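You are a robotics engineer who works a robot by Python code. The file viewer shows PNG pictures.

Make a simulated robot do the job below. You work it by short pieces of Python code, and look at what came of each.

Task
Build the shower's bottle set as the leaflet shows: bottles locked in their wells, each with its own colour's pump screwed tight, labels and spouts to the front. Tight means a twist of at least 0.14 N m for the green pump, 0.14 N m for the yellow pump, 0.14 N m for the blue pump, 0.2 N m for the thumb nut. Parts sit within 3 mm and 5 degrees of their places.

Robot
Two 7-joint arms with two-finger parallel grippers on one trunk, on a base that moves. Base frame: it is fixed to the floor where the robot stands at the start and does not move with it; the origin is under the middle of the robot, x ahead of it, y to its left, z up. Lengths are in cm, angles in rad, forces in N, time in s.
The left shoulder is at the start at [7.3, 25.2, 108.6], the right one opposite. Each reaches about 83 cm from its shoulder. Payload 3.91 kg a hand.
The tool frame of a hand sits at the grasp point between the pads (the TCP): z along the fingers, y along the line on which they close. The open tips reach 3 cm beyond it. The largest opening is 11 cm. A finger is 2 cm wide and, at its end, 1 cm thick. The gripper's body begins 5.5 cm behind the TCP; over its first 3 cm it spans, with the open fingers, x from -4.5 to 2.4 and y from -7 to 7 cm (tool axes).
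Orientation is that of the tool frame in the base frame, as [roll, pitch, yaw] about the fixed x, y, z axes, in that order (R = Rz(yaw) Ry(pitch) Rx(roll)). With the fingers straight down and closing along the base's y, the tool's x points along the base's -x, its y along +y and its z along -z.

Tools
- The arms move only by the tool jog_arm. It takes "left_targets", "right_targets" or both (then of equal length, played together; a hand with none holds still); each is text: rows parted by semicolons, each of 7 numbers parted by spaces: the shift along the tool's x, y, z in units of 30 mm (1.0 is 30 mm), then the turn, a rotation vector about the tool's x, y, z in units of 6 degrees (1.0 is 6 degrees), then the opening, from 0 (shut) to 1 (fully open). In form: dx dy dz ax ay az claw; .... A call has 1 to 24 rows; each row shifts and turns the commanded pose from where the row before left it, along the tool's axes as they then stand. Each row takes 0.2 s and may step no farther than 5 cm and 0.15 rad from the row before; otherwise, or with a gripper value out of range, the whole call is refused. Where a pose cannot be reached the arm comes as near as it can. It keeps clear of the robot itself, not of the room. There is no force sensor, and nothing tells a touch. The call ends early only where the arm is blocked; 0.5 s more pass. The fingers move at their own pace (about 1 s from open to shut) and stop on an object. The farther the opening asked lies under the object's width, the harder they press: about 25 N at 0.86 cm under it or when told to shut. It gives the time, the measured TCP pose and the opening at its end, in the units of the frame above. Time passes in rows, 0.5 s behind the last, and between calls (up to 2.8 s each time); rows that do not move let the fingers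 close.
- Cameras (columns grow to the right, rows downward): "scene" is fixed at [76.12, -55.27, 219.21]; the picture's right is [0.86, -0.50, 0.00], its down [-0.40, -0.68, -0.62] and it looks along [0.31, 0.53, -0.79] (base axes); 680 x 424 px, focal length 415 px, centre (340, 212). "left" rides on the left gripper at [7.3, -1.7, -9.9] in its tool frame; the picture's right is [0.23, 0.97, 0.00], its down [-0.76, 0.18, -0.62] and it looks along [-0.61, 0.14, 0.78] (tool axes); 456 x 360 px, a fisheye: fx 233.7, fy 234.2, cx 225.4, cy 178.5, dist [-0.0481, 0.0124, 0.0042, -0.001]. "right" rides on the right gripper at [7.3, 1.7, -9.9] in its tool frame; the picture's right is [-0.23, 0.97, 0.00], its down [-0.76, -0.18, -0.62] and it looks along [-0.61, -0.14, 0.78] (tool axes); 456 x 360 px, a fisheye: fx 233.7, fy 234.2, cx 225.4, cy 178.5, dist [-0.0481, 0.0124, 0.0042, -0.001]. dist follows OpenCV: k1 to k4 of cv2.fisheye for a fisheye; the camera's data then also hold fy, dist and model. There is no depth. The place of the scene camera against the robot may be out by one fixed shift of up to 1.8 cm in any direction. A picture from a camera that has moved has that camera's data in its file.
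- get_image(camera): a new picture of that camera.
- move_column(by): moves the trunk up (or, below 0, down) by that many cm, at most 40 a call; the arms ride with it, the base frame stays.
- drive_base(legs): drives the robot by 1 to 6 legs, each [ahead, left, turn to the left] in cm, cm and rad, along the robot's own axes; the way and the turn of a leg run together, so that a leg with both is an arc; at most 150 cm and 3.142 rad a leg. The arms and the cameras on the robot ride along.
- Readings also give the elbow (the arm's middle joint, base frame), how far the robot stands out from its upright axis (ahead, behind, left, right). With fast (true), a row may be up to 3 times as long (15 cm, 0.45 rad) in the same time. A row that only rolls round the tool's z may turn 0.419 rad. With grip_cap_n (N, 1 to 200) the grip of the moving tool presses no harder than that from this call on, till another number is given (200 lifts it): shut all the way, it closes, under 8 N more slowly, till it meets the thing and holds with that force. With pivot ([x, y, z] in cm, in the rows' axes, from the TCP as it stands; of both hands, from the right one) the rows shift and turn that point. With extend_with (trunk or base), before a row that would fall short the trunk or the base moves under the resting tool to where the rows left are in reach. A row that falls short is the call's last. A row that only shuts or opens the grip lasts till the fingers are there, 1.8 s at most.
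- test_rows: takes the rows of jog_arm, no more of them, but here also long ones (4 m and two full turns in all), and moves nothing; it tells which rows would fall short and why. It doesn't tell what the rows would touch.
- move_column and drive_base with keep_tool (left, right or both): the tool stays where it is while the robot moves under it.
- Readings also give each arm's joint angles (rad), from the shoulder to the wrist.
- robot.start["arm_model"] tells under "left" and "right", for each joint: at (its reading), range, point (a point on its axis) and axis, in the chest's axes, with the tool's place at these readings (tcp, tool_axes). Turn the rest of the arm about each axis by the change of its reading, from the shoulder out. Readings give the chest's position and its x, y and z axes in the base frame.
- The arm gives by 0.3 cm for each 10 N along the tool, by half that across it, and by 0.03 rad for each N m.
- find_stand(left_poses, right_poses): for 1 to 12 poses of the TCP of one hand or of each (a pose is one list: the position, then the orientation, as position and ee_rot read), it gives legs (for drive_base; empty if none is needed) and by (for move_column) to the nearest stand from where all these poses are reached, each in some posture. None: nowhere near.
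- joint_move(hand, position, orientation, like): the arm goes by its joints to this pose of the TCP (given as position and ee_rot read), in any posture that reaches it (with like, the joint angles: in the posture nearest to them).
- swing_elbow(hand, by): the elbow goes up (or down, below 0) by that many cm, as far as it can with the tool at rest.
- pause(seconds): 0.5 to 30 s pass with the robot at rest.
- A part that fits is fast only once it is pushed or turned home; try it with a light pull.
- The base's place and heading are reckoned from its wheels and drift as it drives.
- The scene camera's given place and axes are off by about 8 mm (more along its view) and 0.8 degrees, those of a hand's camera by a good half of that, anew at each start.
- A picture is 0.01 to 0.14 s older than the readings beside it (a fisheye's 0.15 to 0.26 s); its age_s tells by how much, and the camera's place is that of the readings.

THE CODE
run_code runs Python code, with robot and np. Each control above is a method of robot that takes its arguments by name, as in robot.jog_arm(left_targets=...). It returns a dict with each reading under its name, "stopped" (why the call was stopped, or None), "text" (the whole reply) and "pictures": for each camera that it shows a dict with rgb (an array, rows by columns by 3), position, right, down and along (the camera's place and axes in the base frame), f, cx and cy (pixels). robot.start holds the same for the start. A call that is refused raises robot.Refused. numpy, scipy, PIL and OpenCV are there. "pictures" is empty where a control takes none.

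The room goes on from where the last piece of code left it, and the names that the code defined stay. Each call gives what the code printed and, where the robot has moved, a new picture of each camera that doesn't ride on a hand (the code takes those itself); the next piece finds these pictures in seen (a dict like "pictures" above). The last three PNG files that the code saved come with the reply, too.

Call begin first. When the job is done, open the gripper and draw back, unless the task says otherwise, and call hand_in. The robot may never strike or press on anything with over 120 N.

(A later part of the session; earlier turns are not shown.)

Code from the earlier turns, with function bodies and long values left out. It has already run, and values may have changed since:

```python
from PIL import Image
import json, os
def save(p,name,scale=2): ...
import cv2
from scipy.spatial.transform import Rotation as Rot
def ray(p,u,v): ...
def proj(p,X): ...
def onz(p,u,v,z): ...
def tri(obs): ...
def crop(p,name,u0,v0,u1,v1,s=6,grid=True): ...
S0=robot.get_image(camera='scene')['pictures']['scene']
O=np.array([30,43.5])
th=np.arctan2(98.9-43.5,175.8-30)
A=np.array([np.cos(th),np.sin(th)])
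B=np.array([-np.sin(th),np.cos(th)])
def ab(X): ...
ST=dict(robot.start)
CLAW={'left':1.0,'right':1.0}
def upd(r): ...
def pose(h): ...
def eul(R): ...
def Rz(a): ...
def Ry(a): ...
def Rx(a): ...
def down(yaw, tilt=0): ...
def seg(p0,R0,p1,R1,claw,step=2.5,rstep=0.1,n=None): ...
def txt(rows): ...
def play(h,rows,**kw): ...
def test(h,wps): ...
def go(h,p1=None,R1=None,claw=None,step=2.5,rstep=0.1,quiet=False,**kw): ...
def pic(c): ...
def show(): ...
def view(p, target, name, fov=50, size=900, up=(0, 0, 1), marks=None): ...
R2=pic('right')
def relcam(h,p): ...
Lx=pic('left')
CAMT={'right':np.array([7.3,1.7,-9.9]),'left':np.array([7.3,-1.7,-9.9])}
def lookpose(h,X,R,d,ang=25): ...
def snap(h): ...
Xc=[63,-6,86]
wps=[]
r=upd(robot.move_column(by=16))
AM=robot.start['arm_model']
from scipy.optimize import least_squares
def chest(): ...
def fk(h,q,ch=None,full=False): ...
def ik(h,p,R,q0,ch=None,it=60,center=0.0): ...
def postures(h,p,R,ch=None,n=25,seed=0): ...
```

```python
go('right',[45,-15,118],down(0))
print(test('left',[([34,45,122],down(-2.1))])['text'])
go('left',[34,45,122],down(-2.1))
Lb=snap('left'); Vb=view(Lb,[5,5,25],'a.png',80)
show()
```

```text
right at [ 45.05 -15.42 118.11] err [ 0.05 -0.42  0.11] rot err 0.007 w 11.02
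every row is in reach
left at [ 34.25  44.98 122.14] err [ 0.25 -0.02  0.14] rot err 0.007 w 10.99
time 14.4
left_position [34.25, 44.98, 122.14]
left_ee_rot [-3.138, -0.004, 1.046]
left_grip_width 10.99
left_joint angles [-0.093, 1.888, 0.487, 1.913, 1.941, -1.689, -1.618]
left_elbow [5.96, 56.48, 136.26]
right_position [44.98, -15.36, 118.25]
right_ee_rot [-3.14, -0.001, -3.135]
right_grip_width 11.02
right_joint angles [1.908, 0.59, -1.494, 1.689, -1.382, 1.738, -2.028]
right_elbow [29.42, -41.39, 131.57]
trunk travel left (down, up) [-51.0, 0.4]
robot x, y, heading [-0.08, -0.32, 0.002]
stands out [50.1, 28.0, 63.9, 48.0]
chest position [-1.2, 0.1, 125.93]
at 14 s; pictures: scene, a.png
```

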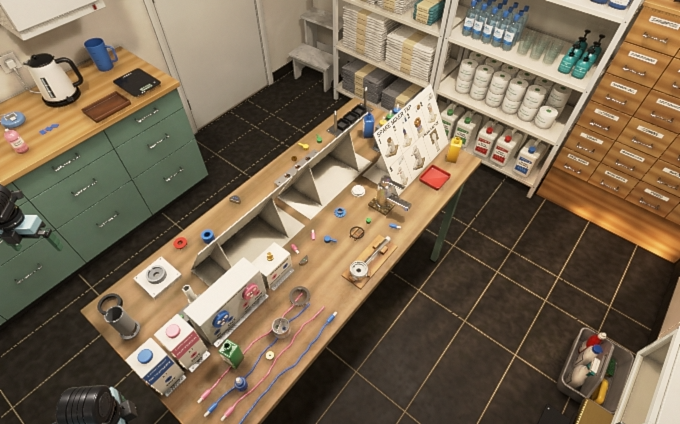

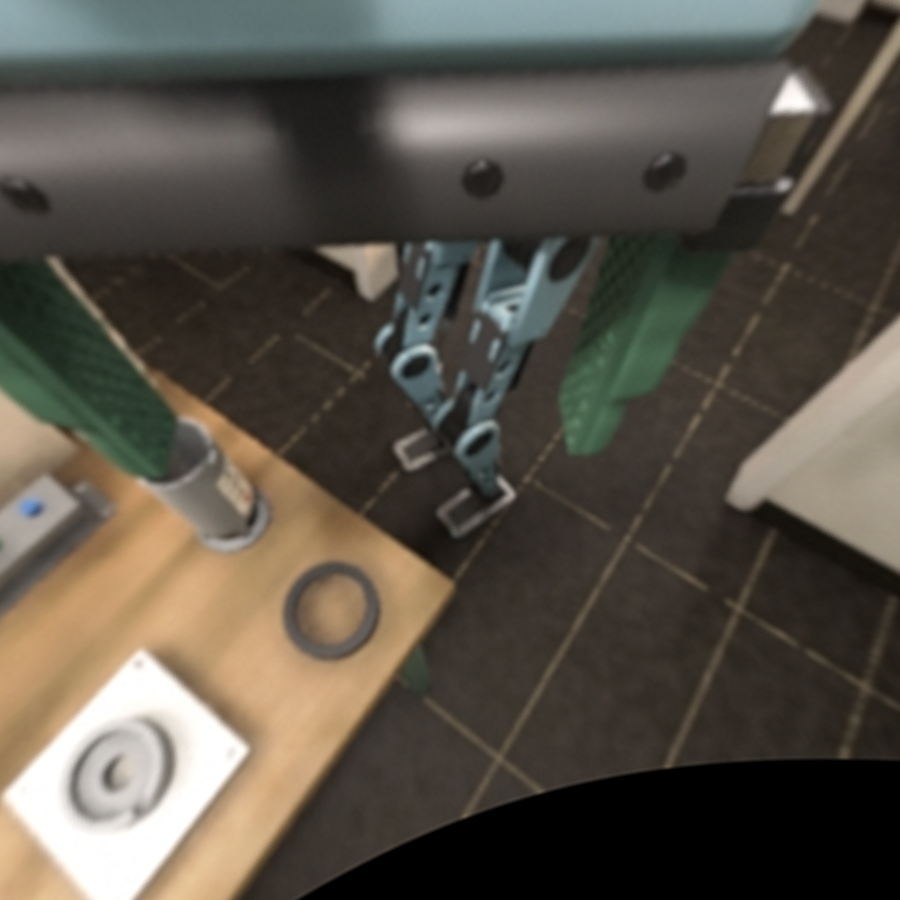

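```python
for uv in [(735,505),(760,505),(899,590),(372,300),(460,535),(410,470),(790,210)]: X=onz(Vb,*uv,0); print(uv,X,ab(X))
Image.fromarray(Lb['rgb']).resize((912,720),Image.BICUBIC).save('a.png')
go('left',[30,45,125],down(-2.9,0.3))
Lb2=snap('left'); Vb2=view(Lb2,[-20,50,30],'b.png',100)
```

```text
(735, 505) [-55.867  49.325   0.   ] [-78.199  35.945   0.   ]
(760, 505) [-61.361  52.982   0.   ] [-82.035  41.314   0.   ]
(899, 590) [-72.252  87.033   0.   ] [-80.122  77.014   0.   ]
(372, 300) [-11.885 -66.371   0.   ] [-78.179 -87.83    0.   ]
(460, 535) [ 9.201 15.944  0.   ] [-29.23  -18.371   0.   ]
(410, 470) [10.161 -6.949  0.   ] [-36.465 -40.112   0.   ]
(790, 210) [-160.615  -19.829    0.   ] [-200.679    8.506    0.   ]
left at [ 29.94  45.01 124.86] err [-0.06  0.01 -0.14] rot err 0.008 w 10.99
at 17 s; pictures: scene, a.png, b.png
```

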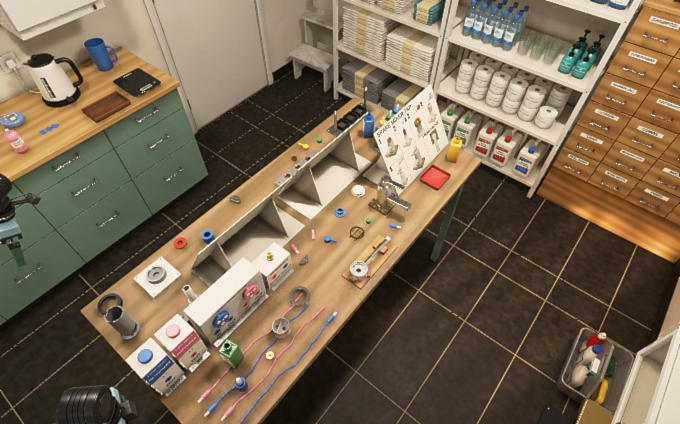

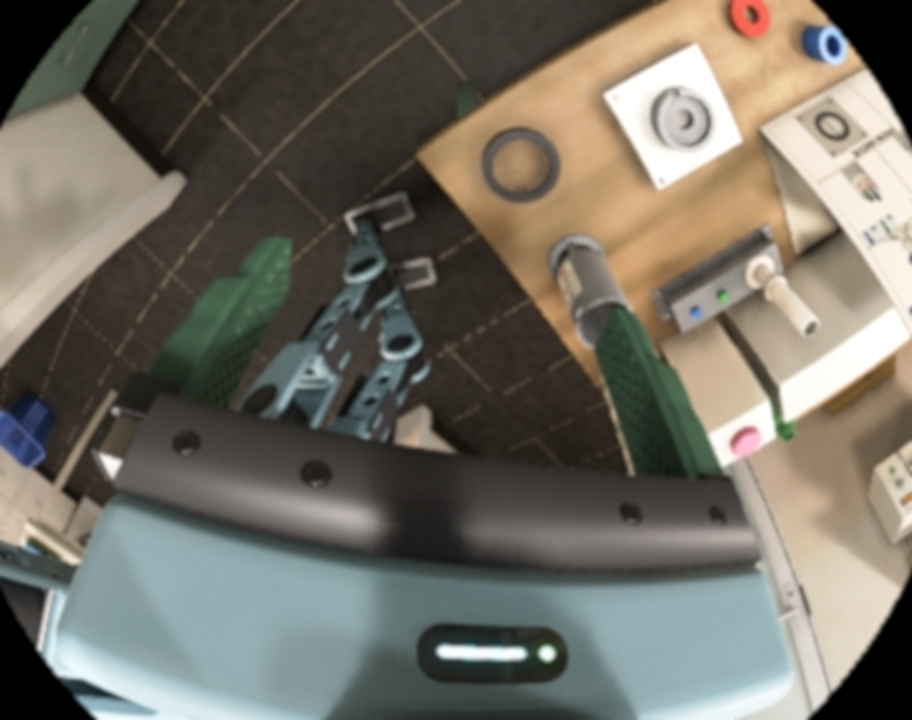

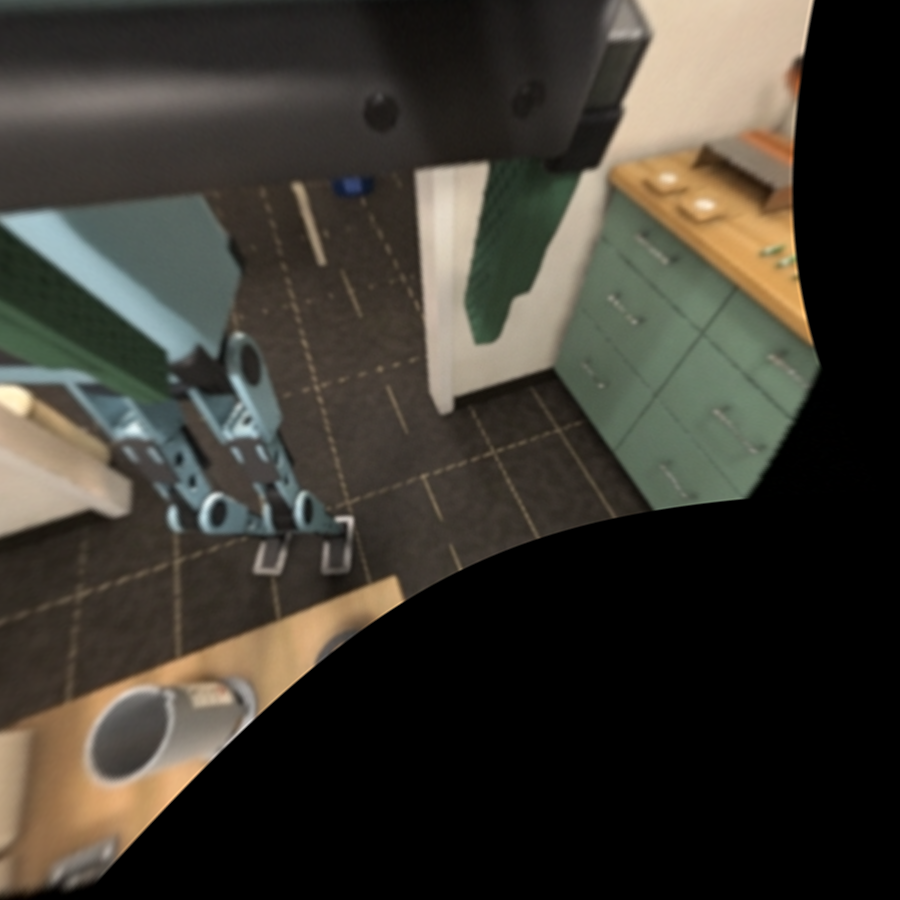

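```python
def base(): return np.array(ST['robot x, y, heading'],float)
def W(a,b,z=None):
    xy=O+a*A+b*B
    return xy if z is None else np.r_[xy,z]
def rel(x,y,z):
    bx,by,h=base(); return np.array([bx+x*np.cos(h)-y*np.sin(h),by+x*np.sin(h)+y*np.cos(h),z])
def drive_to(a,b,hd=None,**kw):
    # hd: heading in the table's frame
    bx,by,h=base(); t=W(a,b); d=t-[bx,by]
    leg=[float(d[0]*np.cos(h)+d[1]*np.sin(h)),float(-d[0]*np.sin(h)+d[1]*np.cos(h)),0.]
    legs=[leg] if np.hypot(*leg[:2])>0.3 else []
    if hd is not None:
        dh=(hd+th-h+np.pi)%(2*np.pi)-np.pi
        if abs(dh)>0.005: legs.append([0,0,float(dh)])
    r=upd(robot.drive_base(legs=legs,**kw)); bx,by,h=base()
    print('base',ab([bx,by]),'hd %.3f'%(h-th),ST['stands out']); return r
go('left',[33,28,124],down(-0.3),rstep=0.14)
r=drive_to(-29,-35,0); show()
```

```text
left at [ 32.99  27.92 124.02] err [-0.01 -0.08  0.02] rot err 0.006 w 10.99
base [-29.457 -34.871] hd -0.016 [50.0, 28.0, 55.5, 48.0]
time 23.4
left_position [36.39, 38.43, 124.1]
left_ee_rot [3.139, 0.002, -3.093]
left_grip_width 10.99
left_joint angles [-0.12, 2.36, 0.538, 2.117, 2.304, -1.316, 0.473]
left_elbow [7.81, 48.89, 148.87]
right_position [62.73, 1.83, 118.32]
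right_ee_rot [-3.14, 0.0, -2.786]
right_grip_width 11.02
right_joint angles [1.929, 0.592, -1.513, 1.693, -1.37, 1.726, -2.028]
right_elbow [56.62, -27.92, 132.14]
trunk travel left (down, up) [-50.9, 0.5]
robot x, y, heading [14.85, 0.44, 0.347]
stands out [50.0, 28.0, 55.5, 48.0]
chest position [13.91, 0.43, 125.78]
at 23 s; pictures: scene
```

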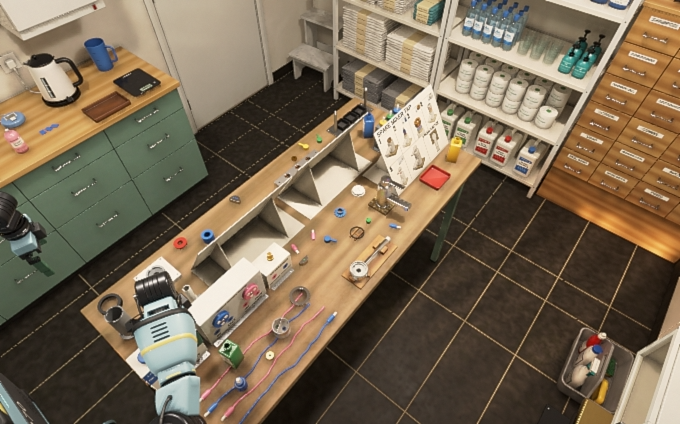

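```python
Xc=[62,-6,86]
wps=[]
for yaw,tilt,d in [(0.4,0,37),(1.0,-0.2,37),(0.3,0.25,40),(-0.3,0.1,39),(-0.9,0,39),(-1.5,-0.1,39),(-2.1,-0.25,38),(-2.7,-0.4,38),(-1.5,-0.4,37),(-0.5,-0.35,36),(0.4,-0.3,36)]:
    R=down(yaw,tilt); p=lookpose('right',Xc,R,d); wps.append((p,R)); print(p)
print(test('right',wps)['text'])
```

```text
[ 54.012  -8.418 109.552]
[ 59.39   -8.429 110.731]
[ 46.617  -9.614 109.081]
[ 51.194  -1.586 110.32 ]
[ 57.119   1.797 111.36 ]
[ 62.556   0.62  112.146]
[ 64.034  -4.411 111.853]
[ 61.059  -7.499 111.921]
[ 62.99   -7.461 110.924]
[ 62.712  -5.461 109.975]
[ 60.916  -5.575 109.964]
right hand would fall short: row 3, 4 (row 3: joint 4 at its end (1 is at the shoulder); short by 3.0 cm and 0.192 rad; another posture of the arm reaches the last pose; with extend_with the robot looks for a place from which the rows are in reach)
at 23 s; pictures: scene
```

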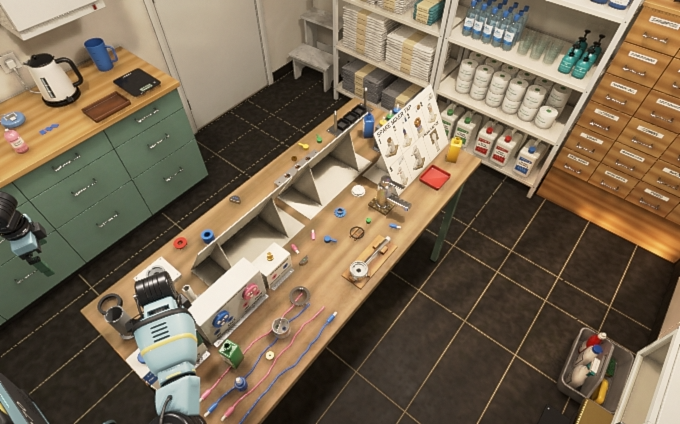

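```python
def snap(h,wait=0.5):
    if wait: upd(robot.pause(seconds=wait))
    r=robot.get_image(camera=h); p=dict(r['pictures'][h]); t,R=pose(h); p['tcp']=t; p['R']=R; p['hand']=h; p['w']=ST[h+'_grip_width']; p['q']=ST[h+'_joint angles']
    p['nom']={k:np.array(p[k]) for k in('position','right','down','along')}; p['ch']=chest()
    return p
wps.pop(2)
print(test('right',wps)['text'])
CR=[]
for p,R in wps:
    r=go('right',p,R,rstep=0.14)
    if r['stopped']: break
    s=snap('right'); CR.append(s); c,Rc=relcam('right',s); print('   ',s['tcp']-p,c,Rc[:,2], fk('right',s['q'])[0]-s['tcp'])
def sheet(ims,name,cols=4):
    h,w=ims[0].shape[:2]; n=len(ims); rows=(n+cols-1)//cols
    S=np.zeros((rows*h,cols*w,3),np.uint8)
    for i,im in enumerate(ims): S[i//cols*h:(i//cols+1)*h,i%cols*w:(i%cols+1)*w]=im
    Image.fromarray(S).save(name)
sheet([view(s,Xc,None,55,360,up=(A[0],A[1],0))['rgb'] for s in CR],'a.png',4)
```

```text
every row is in reach
right at [ 54.08  -8.34 109.62] err [0.07 0.08 0.07] rot err 0.004 w 11.02
    [0.078 0.058 0.088] [ 7.589  1.682 -9.934] [-0.608 -0.14   0.782] [-0.181  0.038 -0.141]
right at [ 59.42  -8.48 110.69] err [ 0.03 -0.05 -0.04] rot err 0.006 w 11.02
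    [ 0.06  -0.031 -0.011] [ 7.431  1.902 -9.85 ] [-0.607 -0.143  0.782] [-0.101 -0.047 -0.062]
right at [ 51.12  -1.72 110.08] err [-0.07 -0.13 -0.24] rot err 0.004 w 11.02
    [-0.054 -0.144 -0.25 ] [ 7.27   1.827 -9.971] [-0.608 -0.142  0.781] [-0.01   0.111  0.128]
right at [ 57.02   1.72 111.52] err [-0.1  -0.08  0.16] rot err 0.004 w 11.02
    [-0.209  0.043  0.15 ] [ 7.347  1.639 -9.856] [-0.607 -0.142  0.782] [0.022 0.032 0.014]
right at [ 62.63   0.63 112.29] err [0.07 0.01 0.14] rot err 0.008 w 11.02
    [ 0.054 -0.     0.134] [ 7.262  1.681 -9.819] [-0.609 -0.142  0.78 ] [-0.009 -0.098  0.016]
right at [ 64.11  -4.41 111.73] err [ 0.08  0.   -0.12] rot err 0.003 w 11.02
    [ 0.076  0.011 -0.123] [ 7.225  1.719 -9.996] [-0.607 -0.14   0.782] [ 0.022 -0.057  0.05 ]
right at [ 61.09  -7.59 112.03] err [ 0.03 -0.09  0.11] rot err 0.008 w 11.02
    [ 0.031 -0.081  0.119] [ 7.167  1.756 -9.944] [-0.607 -0.143  0.781] [-0.099  0.082 -0.065]
right at [ 62.98  -7.41 110.82] err [-0.01  0.05 -0.1 ] rot err 0.005 w 11.02
    [ 0.     0.061 -0.134] [ 7.31   1.423 -9.988] [-0.606 -0.14   0.783] [-0.079  0.035  0.063]
right at [ 62.67  -5.49 110.06] err [-0.04 -0.03  0.08] rot err 0.002 w 11.02
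    [-0.062  0.001  0.035] [ 7.328  1.562 -9.916] [-0.607 -0.143  0.782] [-0.008  0.035  0.01 ]
right at [ 60.96  -5.63 109.9 ] err [ 0.04 -0.06 -0.06] rot err 0.005 w 11.02
    [ 0.034 -0.005 -0.074] [  7.386   1.659 -10.116] [-0.606 -0.143  0.782] [ 0.072 -0.025  0.12 ]
at 46 s; pictures: scene, a.png
```

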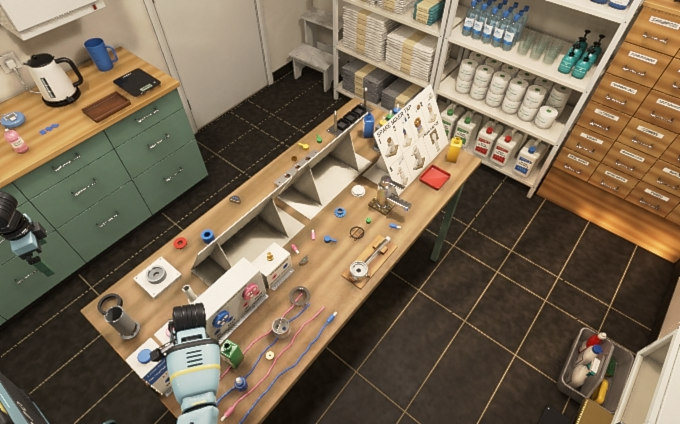

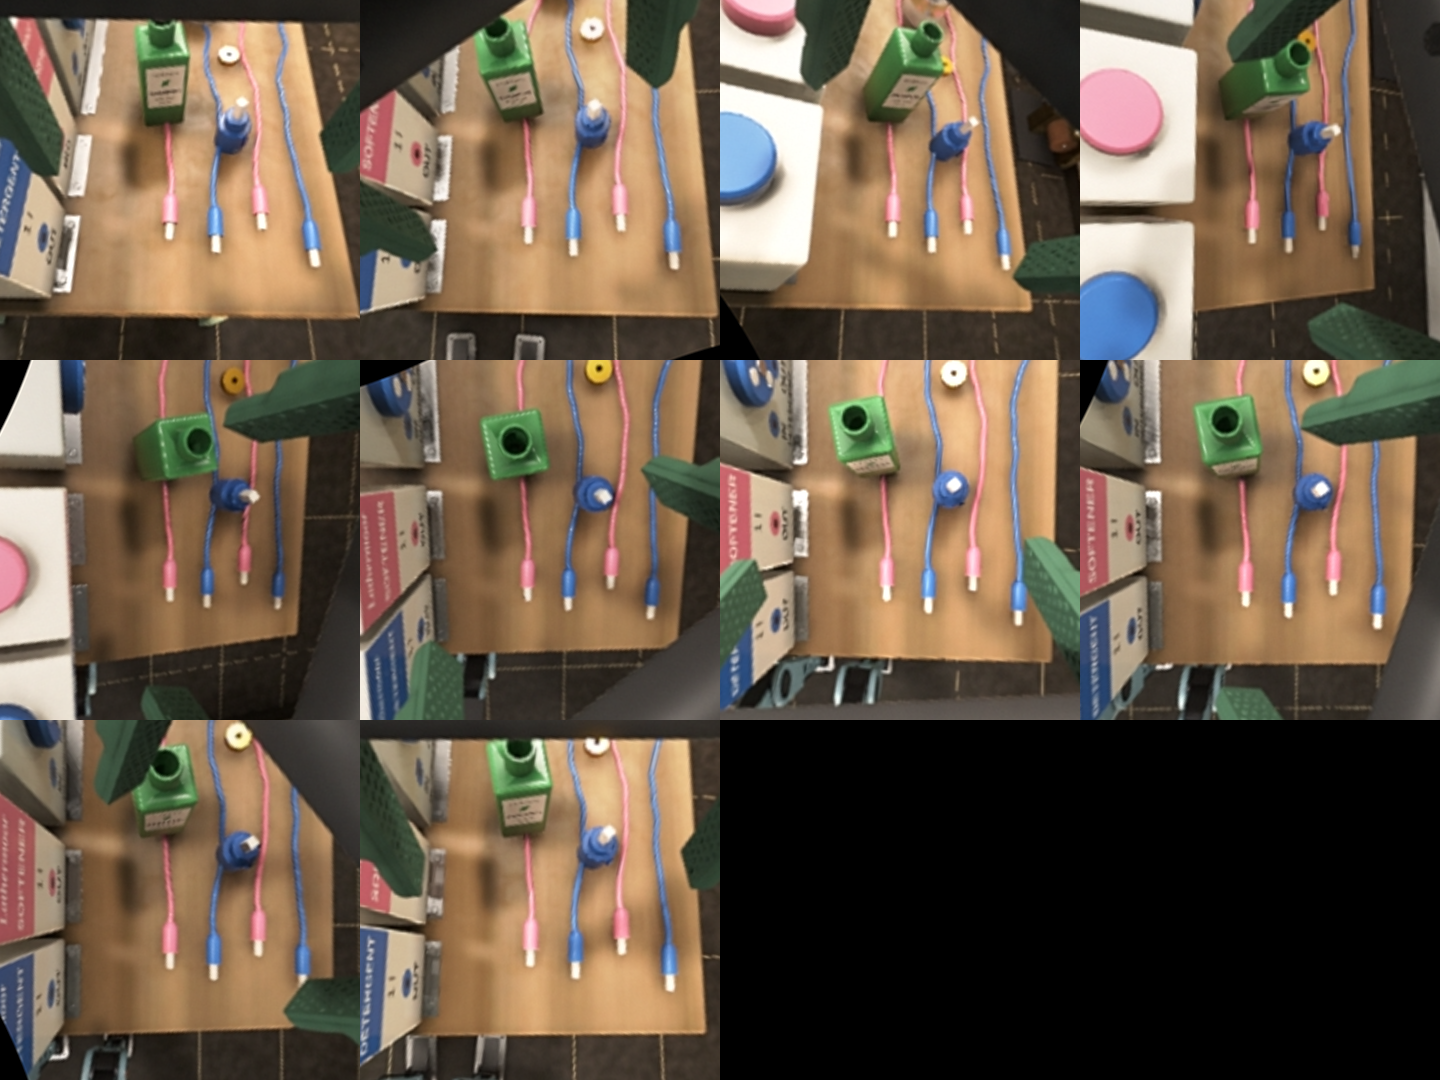

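```python
def mount_nom(h):
    s=-1 if h=='right' else 1
    r=np.array([s*0.2285,0.9736,0]); a=np.array([-0.6072,s*0.1416,0.7818]); a/=np.linalg.norm(a); r-=a*(r@a); r/=np.linalg.norm(r); d=np.cross(a,r)
    return np.array([7.33,-s*1.68,-9.92]),np.stack([r,d,a],1)
MN={h:mount_nom(h) for h in('left','right')}
MC={h:(MN[h][0].copy(),MN[h][1].copy()) for h in MN}
def fused(s):
    h=s['hand']; c,Rc=MN[h]; n=s['nom']
    Rt=np.stack([n['right'],n['down'],n['along']],1)@Rc.T
    R=Rot.from_matrix(np.stack([Rt,s['R']])).mean().as_matrix()
    t=0.55*s['tcp']+0.45*(n['position']-Rt@c)
    return t,R
def setcam(s,t,R,m=None):
    c,Rc=MC[s['hand']] if m is None else m
    s['position']=t+R@c; M=R@Rc; s['right'],s['down'],s['along']=M[:,0],M[:,1],M[:,2]; s['t']=t; s['Rt']=R
    return s
def gmask(s):
    # True where the picture shows the room, not the gripper
    h=s['hand']; m=np.ones((360,456),np.uint8)
    poly=np.array([(0,255),(60,250),(68,232),(90,150),(140,145),(155,165),(137,234),(340,200),(305,140),(307,110),(330,110),(410,190),(456,230),(456,360),(0,360)],float)
    if h=='left': poly[:,0]=456-poly[:,0]+0; poly[:,1]+=2
    cv2.fillPoly(m,[poly.astype(np.int32)],0)
    uu,vv=np.meshgrid(np.arange(456),np.arange(360)); m[np.hypot(uu-225,vv-178)>235]=0
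    return cv2.erode(m,np.ones((5,5),np.uint8))
def feats(s,along=(0,0,-1),up=None,fov=115,size=1000):
    up=(A[0],A[1],0) if up is None else up
    V=view(s,s['position']+np.array(along),None,fov,size,up)
    s2=dict(s); s2['rgb']=gmask(s)*255; M=view(s2,s['position']+np.array(along),None,fov,size,up)['rgb']
    M=cv2.erode((M>200).astype(np.uint8),np.ones((9,9),np.uint8))
    g=cv2.cvtColor(V['rgb'],cv2.COLOR_RGB2GRAY)
    kp,de=cv2.SIFT_create(contrastThreshold=0.012,edgeThreshold=8,enable_precise_upscale=True).detectAndCompute(g,M)
    keep=[i for i,k in enumerate(kp) if 3.0<k.size<30]
    uv=np.array([kp[i].pt for i in keep]); de=de[keep]
    D=((uv[:,0]-V['cx'])/V['f'])[:,None]*V['right']+((uv[:,1]-V['cy'])/V['f'])[:,None]*V['down']+V['along']
    D/=np.linalg.norm(D,axis=1)[:,None]
    dc=D@np.stack([s['right'],s['down'],s['along']],1)
    ang=np.array([kp[i].angle for i in keep])
    return dc,de,ang,uv
def tracks(S,F,tol=0.025):
    par={}
    def find(x):
        while par.setdefault(x,x)!=x: x=par[x]
        return x
    bf=cv2.BFMatcher()
    for i in range(len(S)):
        for j in range(i+1,len(S)):
            Mi=np.stack([S[i][k] for k in('right','down','along')],1);Mj=np.stack([S[j][k] for k in('right','down','along')],1)
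            bl=S[j]['position']-S[i]['position']
            for m,n in bf.knnMatch(F[i][1],F[j][1],k=2):
                if m.distance>0.75*n.distance or m.distance>220: continue
                if abs((F[i][2][m.queryIdx]-F[j][2][m.trainIdx]+180)%360-180)>25: continue
                di=Mi@F[i][0][m.queryIdx];dj=Mj@F[j][0][m.trainIdx]
                nn=np.cross(bl,di); nn/=np.linalg.norm(nn)
                if abs(nn@dj)>tol+0.6/np.linalg.norm(bl)*0.3: continue
                ka=(i,)+tuple(np.round(F[i][3][m.queryIdx],1));kb=(j,)+tuple(np.round(F[j][3][m.trainIdx],1))
                DD[ka]=F[i][0][m.queryIdx];DD[kb]=F[j][0][m.trainIdx]
                par[find(ka)]=find(kb)
    G={}
    for x in list(par): G.setdefault(find(x),[]).append(x)
    out=[]
    for g in G.values():
        ids=[x[0] for x in g]
        if len(set(ids))==len(ids): out.append([(x[0],DD[x]) for x in g])
    return out
DD={}
def bundle(S,TR,h,fit_mount=True,minlen=3,sp=0.07,sr=0.002,sa=0.002,verbose=True):
    TR=[t for t in TR if len(t)>=minlen]
    P0=[s.get('prior') or fused(s) for s in S]; n=len(S)
    m0=MN[h] if fit_mount else MC[h]
    def unpack(x):
        m=(m0[0]+x[:3],Rot.from_rotvec(x[3:6]).as_matrix()@m0[1])
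        ts=np.array([P0[i][0] for i in range(n)])+x[6:].reshape(n,6)[:,:3]
        Rs=Rot.from_rotvec(x[6:].reshape(n,6)[:,3:]).as_matrix()@np.array([P0[i][1] for i in range(n)])
        return m,ts,Rs
    x=np.zeros(6+6*n)
    for rnd,thr in enumerate([0.03,0.012,0.006,0.005]):
        ti=np.array([k for k,t in enumerate(TR) for _ in t]); ci=np.array([i for t in TR for i,_ in t]); dc=np.array([d for t in TR for _,d in t])
        def geo(x):
            m,ts,Rs=unpack(x); o=(ts+Rs@m[0])[ci]; d=np.einsum('nij,nj->ni',(Rs@m[1])[ci],dc)
            Mm=np.eye(3)-d[:,:,None]*d[:,None,:]
            AA=np.zeros((len(TR),3,3));bb=np.zeros((len(TR),3)); np.add.at(AA,ti,Mm); np.add.at(bb,ti,np.einsum('nij,nj->ni',Mm,o))
            X=np.linalg.solve(AA+1e-9*np.eye(3),bb[...,None])[...,0]; v=X[ti]-o; r=np.linalg.norm(v,axis=1)
            return X,v/r[:,None]-d,r
        def filt(thr):
            X,e,r=geo(x); en=np.linalg.norm(e,axis=1); mx=np.zeros(len(TR)); np.maximum.at(mx,ti,np.where((r<10)|(r>250),1,en))
            return [t for k,t in enumerate(TR) if mx[k]<thr]
        TR=filt(thr)
        ti=np.array([k for k,t in enumerate(TR) for _ in t]); ci=np.array([i for t in TR for i,_ in t]); dc=np.array([d for t in TR for _,d in t])
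        def res(x):
            X,e,r=geo(x); e=e/sa; e=e/(1+(e**2).sum(1,keepdims=True)/4)**0.25
            k=1 if fit_mount else 1e-3
            return np.r_[e.ravel(),x[:3]/(0.4*k),x[3:6]/(0.008*k),(x[6:].reshape(n,6)/[sp,sp,sp,sr,sr,sr]).ravel()]
        sol=least_squares(res,x,x_scale=np.tile([.1,.1,.1,.002,.002,.002],n+1)); x=sol.x
        X,e,r=geo(x)
        if verbose: print(len(TR),len(ti),'rms px %.2f'%(234*np.sqrt((e**2).sum(1).mean())),x[:3],np.degrees(x[3:6]))
    cov=np.linalg.inv(sol.jac.T@sol.jac)
    if verbose: print('sd',np.sqrt(np.diag(cov))[:3],np.degrees(np.sqrt(np.diag(cov))[3:6])); print(np.c_[x[6:].reshape(n,6)[:,:3],1000*x[6:].reshape(n,6)[:,3:],np.bincount(ci,minlength=n)])
    m,ts,Rs=unpack(x)
    if fit_mount: MC[h]=m
    for s,t,R in zip(S,ts,Rs): setcam(s,t,R)
    return X
for s in CR: setcam(s,*fused(s))
FR=[feats(s) for s in CR]; print([len(f[0]) for f in FR])
TR_R=tracks(CR,FR); print(len(TR_R),np.bincount([len(t) for t in TR_R]))
XR=bundle(CR,TR_R,'right')
print(np.histogram(XR[:,2],bins=np.arange(83,88,0.25)))
```

```text
[579, 719, 560, 418, 639, 454, 613, 701, 421, 539]
227 [  0   0 171  37  12   3   2   1   0   1]
51 184 rms px 0.76 [ 0.047 -0.143  0.103] [-0.457 -0.321 -0.076]
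50 175 rms px 0.61 [ 0.059 -0.115  0.089] [-0.456 -0.308 -0.083]
44 149 rms px 0.40 [ 0.011 -0.107  0.121] [-0.424 -0.302 -0.197]
42 143 rms px 0.35 [ 0.006 -0.106  0.113] [-0.421 -0.299 -0.212]
sd [0.177 0.058 0.352] [0.076 0.095 0.234]
[[ 0.037 -0.05  -0.028  0.523  1.245 -1.096 19.   ]
 [-0.073 -0.012 -0.003 -0.662 -0.098  1.118 18.   ]
 [-0.018  0.021  0.005 -0.032 -0.257  0.224  6.   ]
 [ 0.064  0.045 -0.007  0.405 -1.228  0.174  8.   ]
 [-0.013 -0.037  0.026 -1.346  0.234  0.849 12.   ]
 [-0.024 -0.037  0.058  1.184  1.072 -0.504 13.   ]
 [-0.01   0.083 -0.016 -0.723  0.309 -0.983 23.   ]
 [ 0.011 -0.006 -0.013  0.186 -0.308  1.119 18.   ]
 [ 0.016  0.036  0.013  0.971  0.202 -0.136 10.   ]
 [ 0.009 -0.042 -0.035 -0.713 -0.801 -0.318 16.   ]]
(array([0, 0, 0, 0, 0, 0, 0, 0, 0, 0, 0, 2, 0, 1, 2, 4, 4, 1, 3]), array([83.  , 83.25, 83.5 , 83.75, 84.  , 84.25, 84.5 , 84.75, 85.  , 85.25, 85.5 , 85.75, 86.  , 86.25, 86.5 , 86.75, 87.  , 87.25, 87.5 , 87.75]))
at 46 s; pictures: none, as the robot has not moved
```

```python
def grip(h,w=None,claw=None,**kw):
    c=w/11.0 if claw is None else claw
    r=play(h,[[0,0,0,0,0,0,c]],**kw); print(h,'width',ST[h+'_grip_width']); return r
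def shot(h,wait=0.5):
    s=snap(h,wait); return setcam(s,*fused(s))
def toolcam(s):
    # the same picture, with the camera placed in the tool frame
    return setcam(dict(s),np.zeros(3),np.eye(3))
def fingermarks(w):
    M=[]
    for sg in(-1,1):
        y=sg*w/2
        M.append(np.array([[-1,y,-3],[-1,y,3],[1,y,3],[1,y,-3]])); M.append(np.array([0,y,0.])); M.append(np.array([0,y,3.]))
    return M
go('right',[60,-6,108],down(th))
FG=[]
for c in(1,0.5,0.2,0):
    grip('right',claw=c); s=shot('right'); FG.append(s)
ims=[]
for s in FG:
    view(toolcam(s),[0,0,1],'t.png',75,(760,500),up=(-1,0,0),marks=fingermarks(s['w'])); ims.append(np.array(Image.open('t.png')))
os.remove('t.png'); sheet(ims,'a.png',2)
grip('right',claw=1)
```

```text
right at [ 59.97  -6.04 108.08] err [-0.03 -0.04  0.08] rot err 0.005 w 11.02
right width 11.02
right width 5.54
right width 2.23
right width 0.0
right width 10.99
at 53 s; pictures: scene, a.png
```

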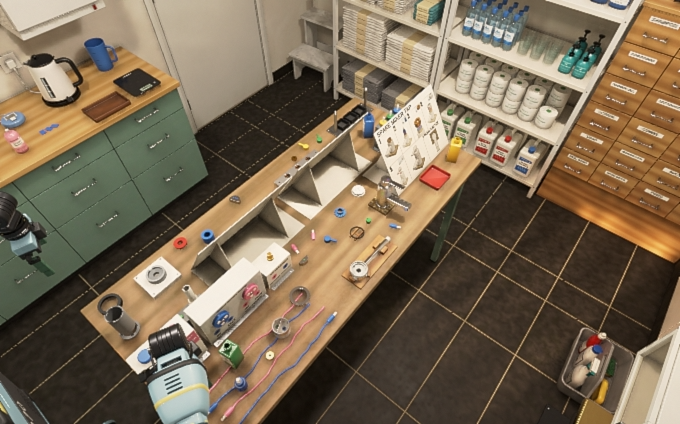

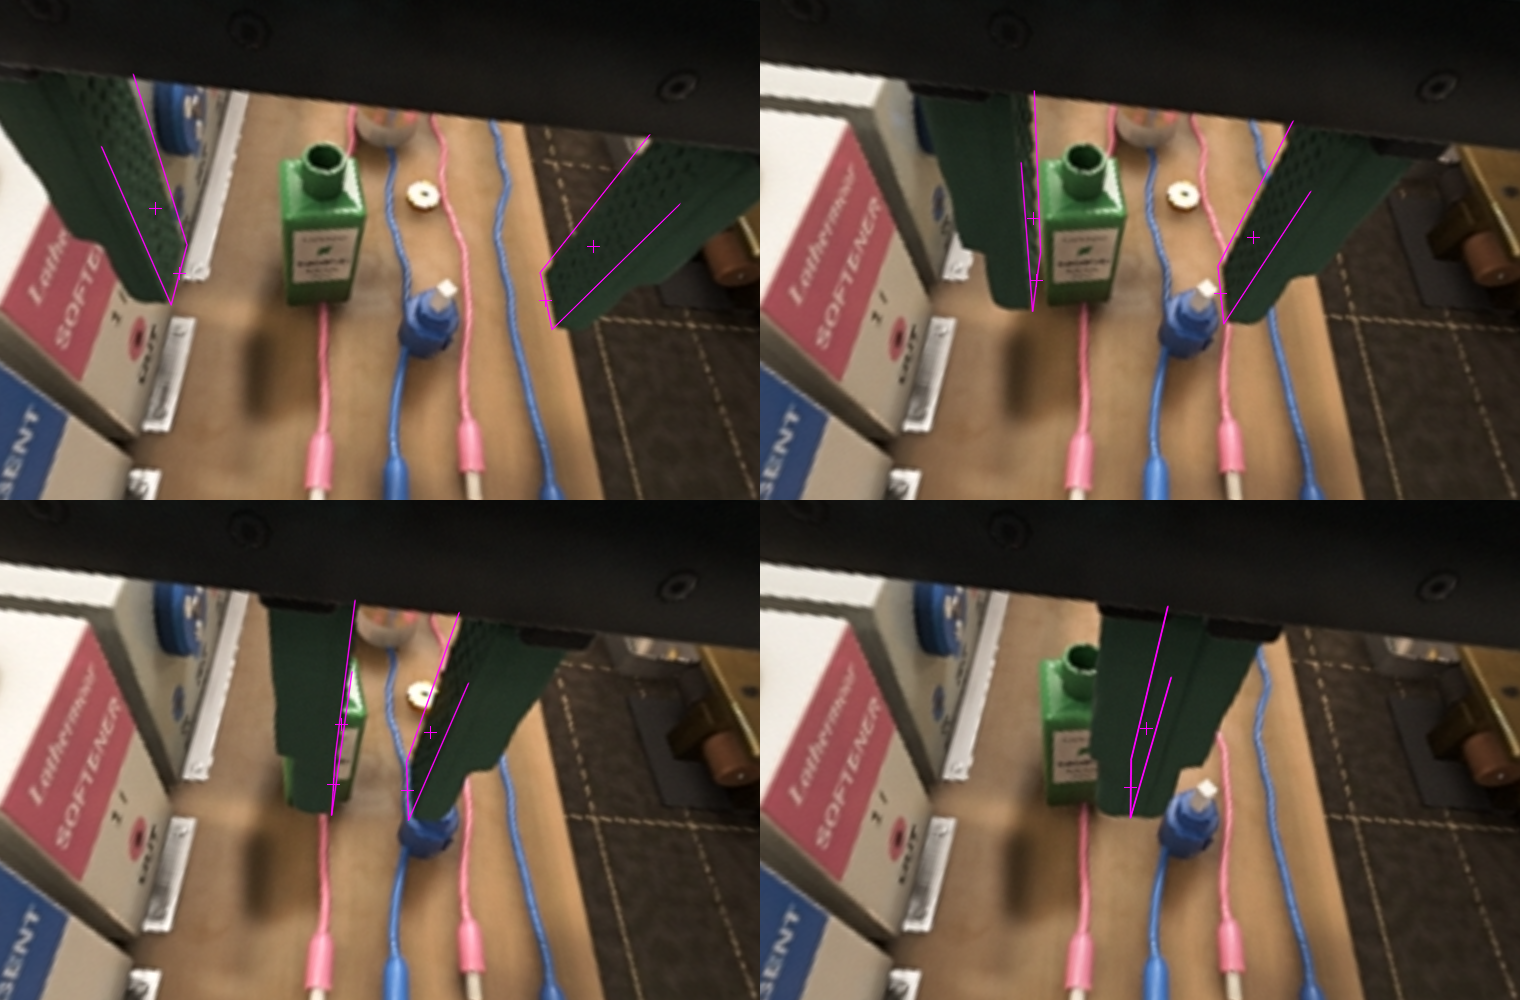

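```python
VS=[view(CR[i],[69.3,0.3,92],None,30,600,up=(A[0],A[1],0)) for i in (0,2,4,5,6,1)]
sheet([v['rgb'] for v in VS],'a.png',3)
```

```text
at 53 s; pictures: a.png
```

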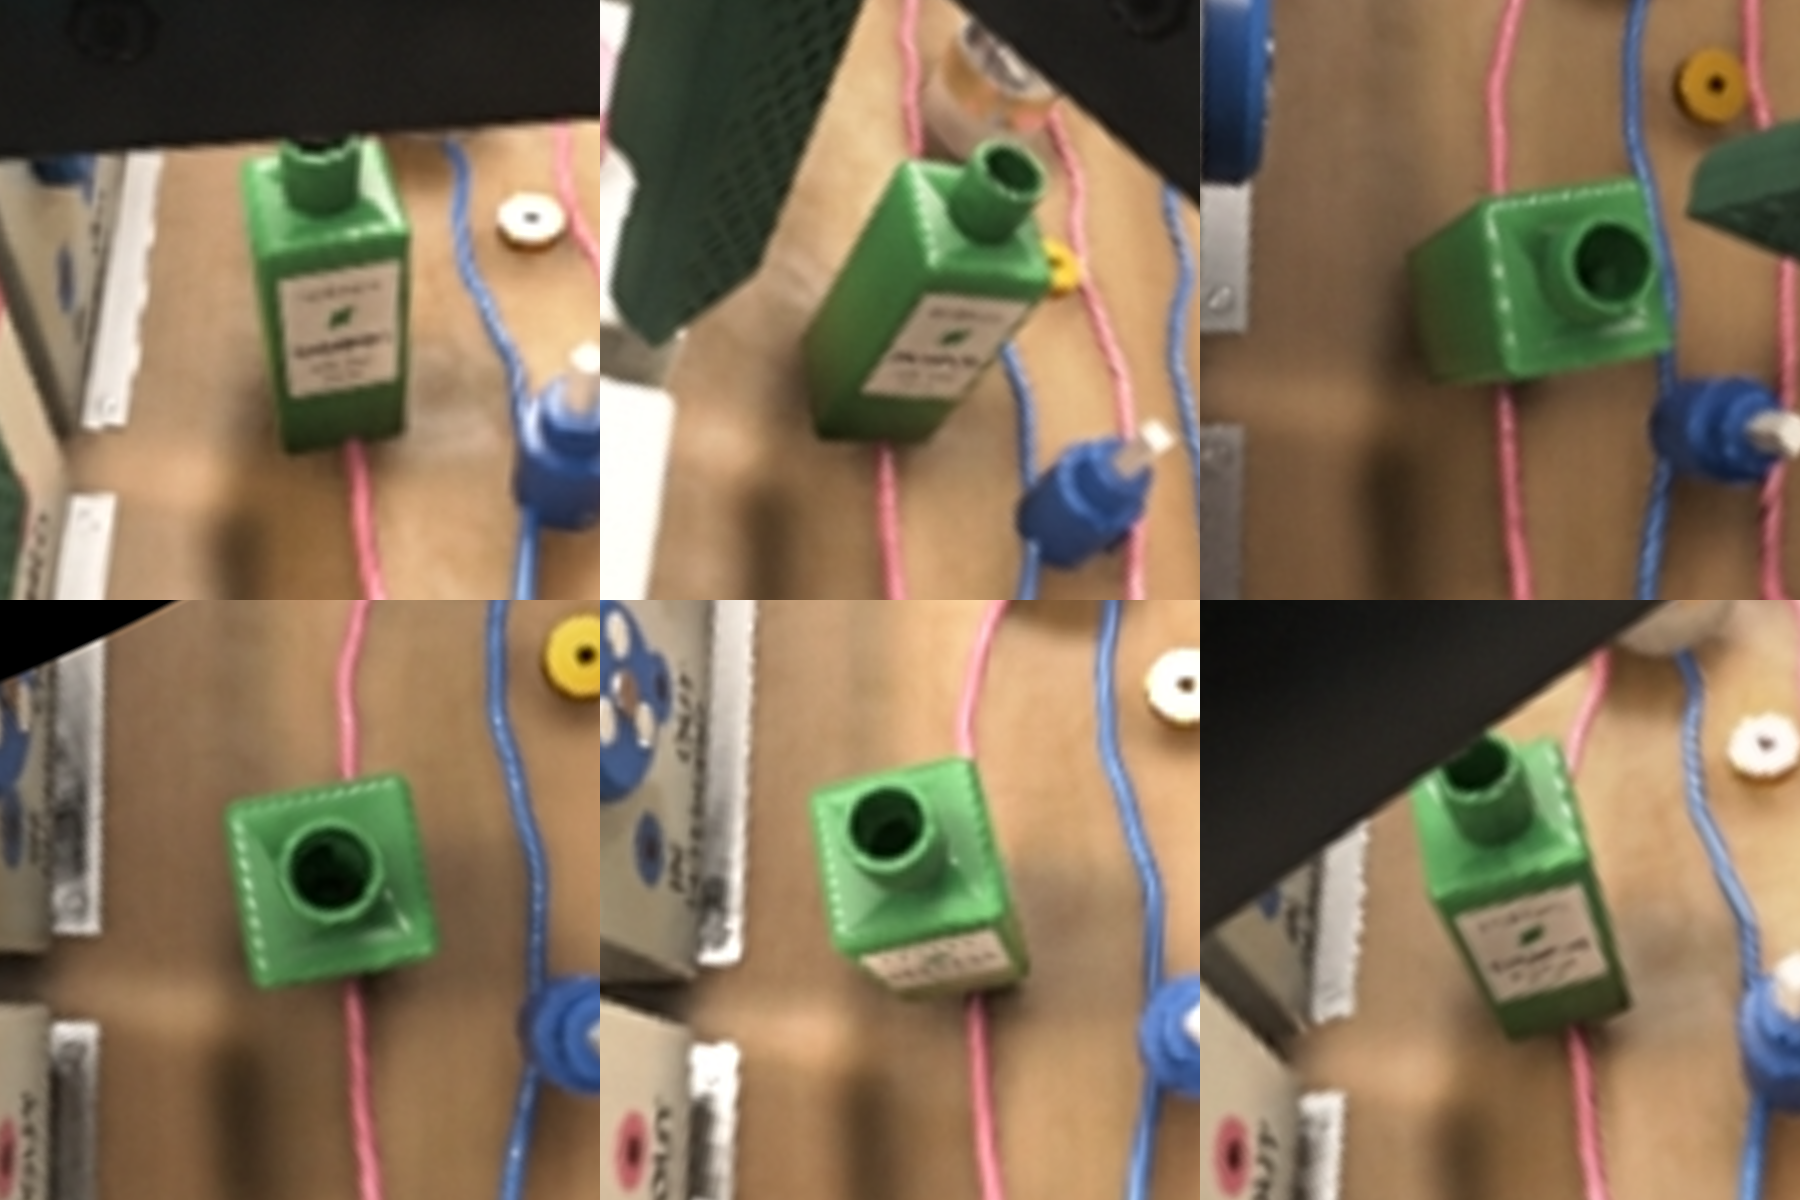

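```python
def T6(VS,pl,W=600,cols=3,H=None):
    H=W if H is None else H
    return tri([(VS[int(v//H)*cols+int(u//W)],u%W,v%H) for u,v in pl])
neck=T6(VS,[(1009,171),(1612,262),(332,869),(888,822)]); print('neck',neck)
print('shFL',T6(VS,[(262,252),(935,277),(1505,375),(252,988),(835,955),(1437,900)]))
print('shFR',T6(VS,[(409,236),(1046,282),(1672,349),(440,958),(1003,925),(1591,862)]))
print('shBL',T6(VS,[(243,160),(900,163),(1482,198),(224,802),(808,794)]))
print('botFL',T6(VS,[(281,451),(816,438),(1428,381),(1505,1038)]))
print('botFR',T6(VS,[(405,436),(930,441),(1028,974),(1631,1008)]))
print('nut',T6(VS,[(532,217),(1716,84),(586,655),(1186,685),(1765,743)]))
```

```text
neck (array([69.927, -0.411, 98.542]), [array([ 1.5, -0.7]), array([-1.8,  0.5]), array([-0.5, -2.7]), array([0.8, 2.6])])
shFL (array([66.782,  0.283, 96.422]), [array([-0.7,  7.1]), array([-6.2, -8.3]), array([7.1, 5.3]), array([ 5.6, -0.6]), array([ 1. , -2.2]), array([-3.1, -0.8])])
shFR (array([69.005, -3.418, 96.249]), [array([-1.3,  3.1]), array([8. , 4.3]), array([-1.4,  2.2]), array([-4.3, -2.7]), array([-0.9, -6. ]), array([-2.2, -0.9])])
shBL (array([70.653,  2.588, 96.224]), [array([-2.6,  3.4]), array([ 1.2, -4.9]), array([-2.7,  2.1]), array([2.5, 1.8]), array([ 3.4, -2.2])])
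botFL (array([66.832,  0.407, 86.435]), [array([-0.2,  2.7]), array([-0.1, -3.7]), array([-0.4,  1.4]), array([ 1.5, -0.4])])
botFR (array([69.139, -3.43 , 86.281]), [array([-0.9, -2.1]), array([-1.8,  0.3]), array([1.5, 2.1]), array([ 1.1, -0.7])])
nut (array([80.16 , -5.288, 87.468]), [array([-2.8,  0.4]), array([0.2, 1.4]), array([ 0.8, -0.5]), array([ 1.4, -0.8]), array([ 0.7, -0.3])])
at 53 s; pictures: none, as the robot has not moved
```

```python
def box(c,yaw,w,d,z0,z1):
    R=Rz(yaw)[:2,:2]; q=np.array([[-d,-w],[d,-w],[d,w],[-d,w],[-d,-w]])/2@R.T+np.array(c[:2])
    return [np.c_[q,np.full(5,z0)],np.c_[q,np.full(5,z1)]]+[np.array([[*q[i],z0],[*q[i],z1]]) for i in range(4)]
def circ(c,r,z=None,n=32):
    t=np.linspace(0,2*np.pi,n+1); return np.c_[c[0]+r*np.cos(t),c[1]+r*np.sin(t),np.full(n+1,c[2] if z is None else z)]
def bottlemarks(c,yaw,z0): return box(c,yaw,4.45,4.45,z0,z0+10)+[circ(c,1.05,z0+12.25)]
def tomarks(s,M): return [np.asarray(m)@s['Rt'].T+s['t'] for m in M]
gb=np.array([69.9,-0.42]); Rg=down(0.54-np.pi/2)
print(test('right',[([*gb,108],Rg),([*gb,95.5],Rg)])['text'])
go('right',[*gb,108],Rg,claw=0.7,rstep=0.14)
go('right',[*gb,103],Rg)
s=shot('right'); print(s['t'])
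view(s,[*gb,96],'a.png',60,900,up=-s['Rt'][:,0],marks=bottlemarks(gb,0.54,86.3))
print(ST['right_joint angles'])
```

```text
every row is in reach
right at [ 70.08  -0.45 108.04] err [ 0.18 -0.03  0.04] rot err 0.003 w 7.71
right at [ 69.64  -0.42 103.02] err [-0.26  0.    0.02] rot err 0.005 w 7.71
[ 69.665  -0.412 103.07 ]
[1.663, 0.62, -1.6, 1.524, -1.609, 1.506, -0.859]
at 57 s; pictures: scene, a.png
```

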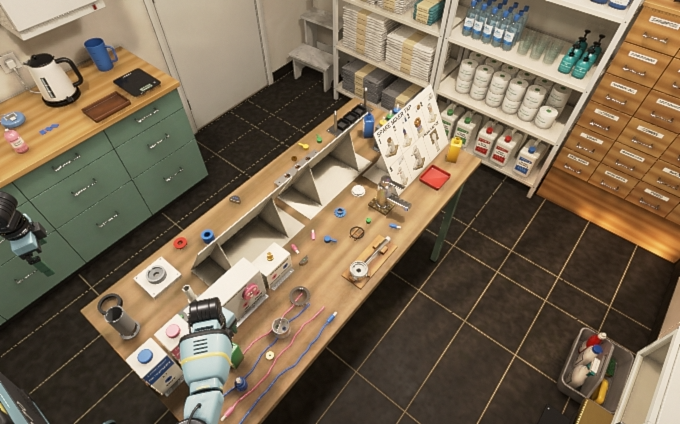

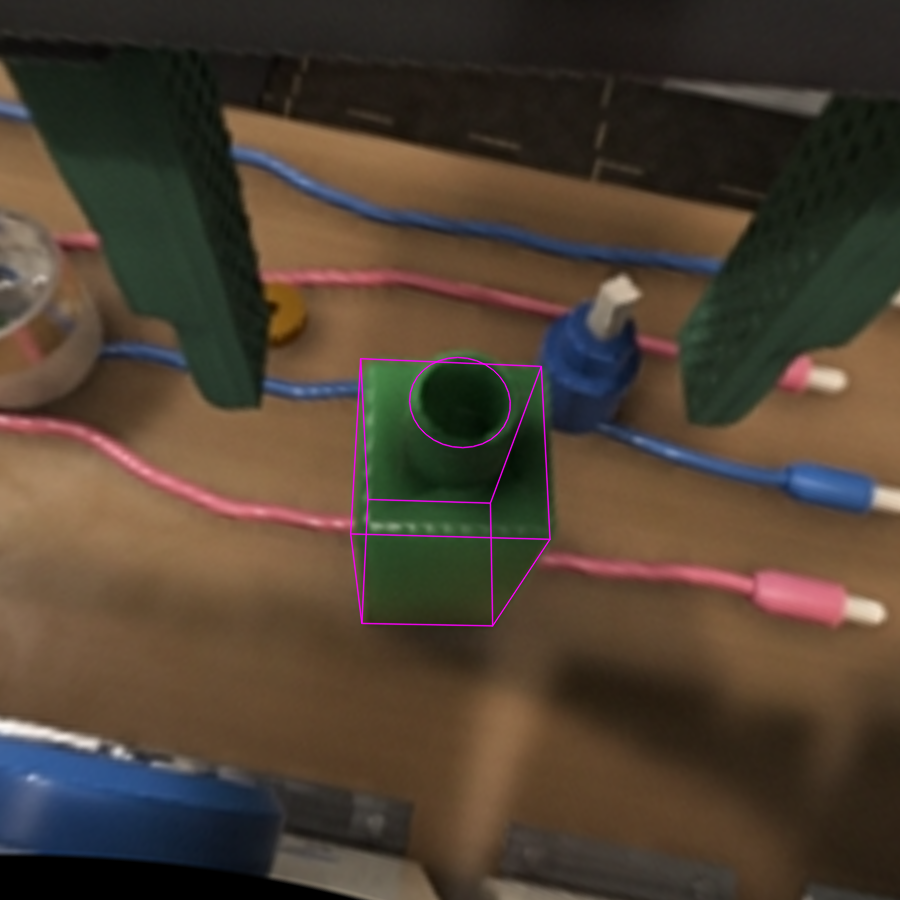

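```python
CMD={}
def resetcmd(h=None):
    for k in ([h] if h else ['left','right']):
        p,R=pose(k); CMD[k]=[p,R,1.0]
def fusecmd(h,p,R,w=1.0):
    c=CMD[h]; K=c[2]/(c[2]+1.0/w)
    c[0]=c[0]+K*(p-c[0]); c[1]=c[1]@Rot.from_rotvec(K*Rot.from_matrix(c[1].T@R).as_rotvec()).as_matrix(); c[2]*=(1-K)
def go(h,p1=None,R1=None,claw=None,step=2.5,rstep=0.12,quiet=False,contact=False,n=None,**kw):
    p,R,v=CMD[h]
    p1=p if p1 is None else np.array(p1,float); R1=R if R1 is None else R1
    r=play(h,seg(p,R,p1,R1,CLAW[h] if claw is None else claw,step,rstep,n),**kw)
    pm,Rm=pose(h); e=pm-p1; er=Rot.from_matrix(Rm@R1.T).as_rotvec()
    CMD[h]=[p1.copy(),R1.copy(),v+0.03]
    if r['stopped'] or (not contact and (np.linalg.norm(e)>0.6 or np.linalg.norm(er)>0.03)): resetcmd(h); print('!! pose off:',[l for l in r['text'].split('\n') if ':' not in l or 'short' in l or 'block' in l])
    elif not contact: fusecmd(h,pm,Rm)
    if not quiet: print(h,'at',pm,'err',e.round(2),'rot',er.round(3),'w',ST[h+'_grip_width'])
    return r
def mv(h,d,**kw): return go(h,CMD[h][0]+np.array(d,float),**kw)
resetcmd(); fusecmd('right',s['t'],s['Rt'])
go('right',[*gb,99],Rg); go('right',[*gb,95.5],Rg)
grip('right',claw=0,grip_cap_n=20)
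s=shot('right'); print(s['t'],s['w'])
view(s,[*gb,94],'a.png',70,800,up=-s['Rt'][:,0],marks=bottlemarks(gb,0.54,86.3))
```

```text
right at [70.11 -0.4  98.81] err [ 0.21  0.02 -0.19] rot [-0.002  0.002  0.002] w 7.71
right at [70.06 -0.54 95.42] err [ 0.16 -0.12 -0.08] rot [-0.004  0.004  0.002] w 7.71
right width 4.61
[69.873 -0.416 95.417] 4.61
at 61 s; pictures: scene, a.png
```

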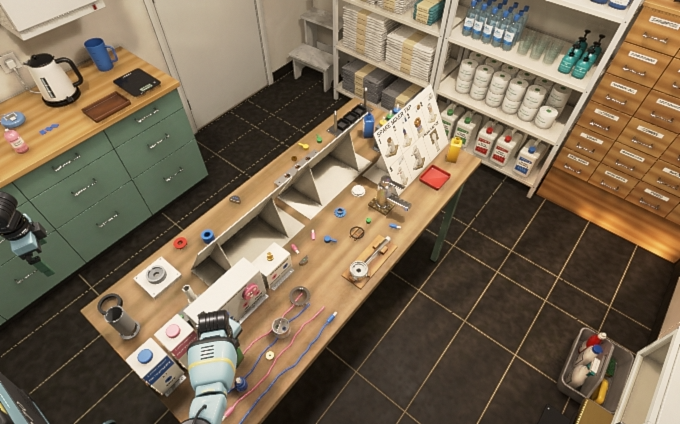

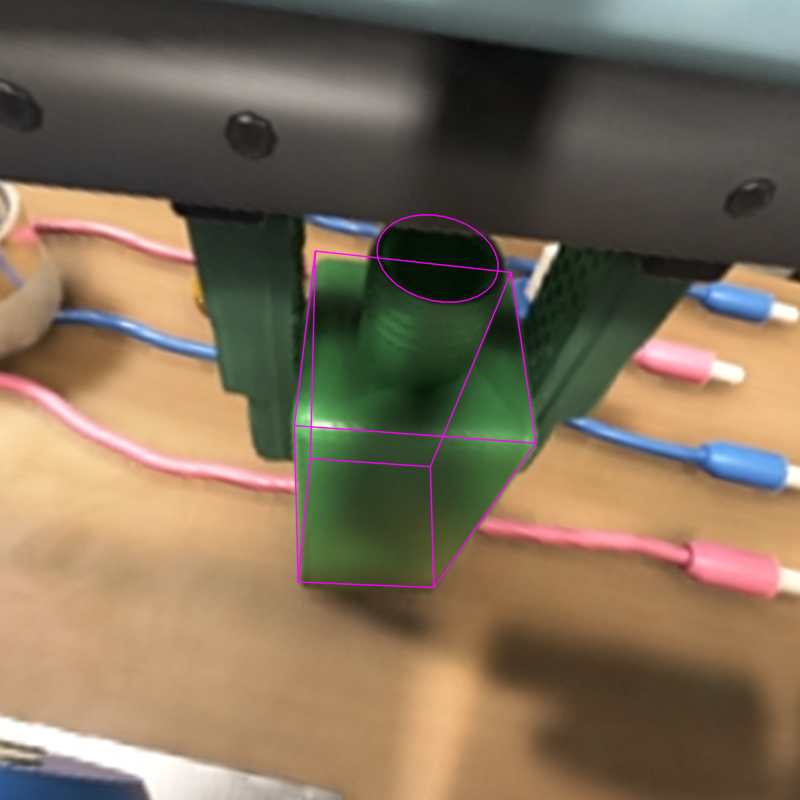

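```python
SG0=s
mv('right',[0,0,3],step=0.8)
s=shot('right'); 
def bottle_in_tool(zb=9.1): return [m*[1,1,-1]+[0,0,zb] for m in box([0,0],0,4.6,4.6,0,10)+[circ([0,0],1.15,12.25)]]
view(s,s['t']-[0,0,2],'a.png',70,700,up=-s['Rt'][:,0],marks=tomarks(s,bottle_in_tool()))
go('right',[*gb,118])
```

```text
right at [69.89 -0.39 98.39] err [-0.05  0.06 -0.09] rot [-0.004  0.003  0.002] w 4.61
right at [ 69.72  -0.29 118.01] err [-0.18  0.13  0.01] rot [-0.    -0.002 -0.001] w 0.66
at 64 s; pictures: scene, a.png
```

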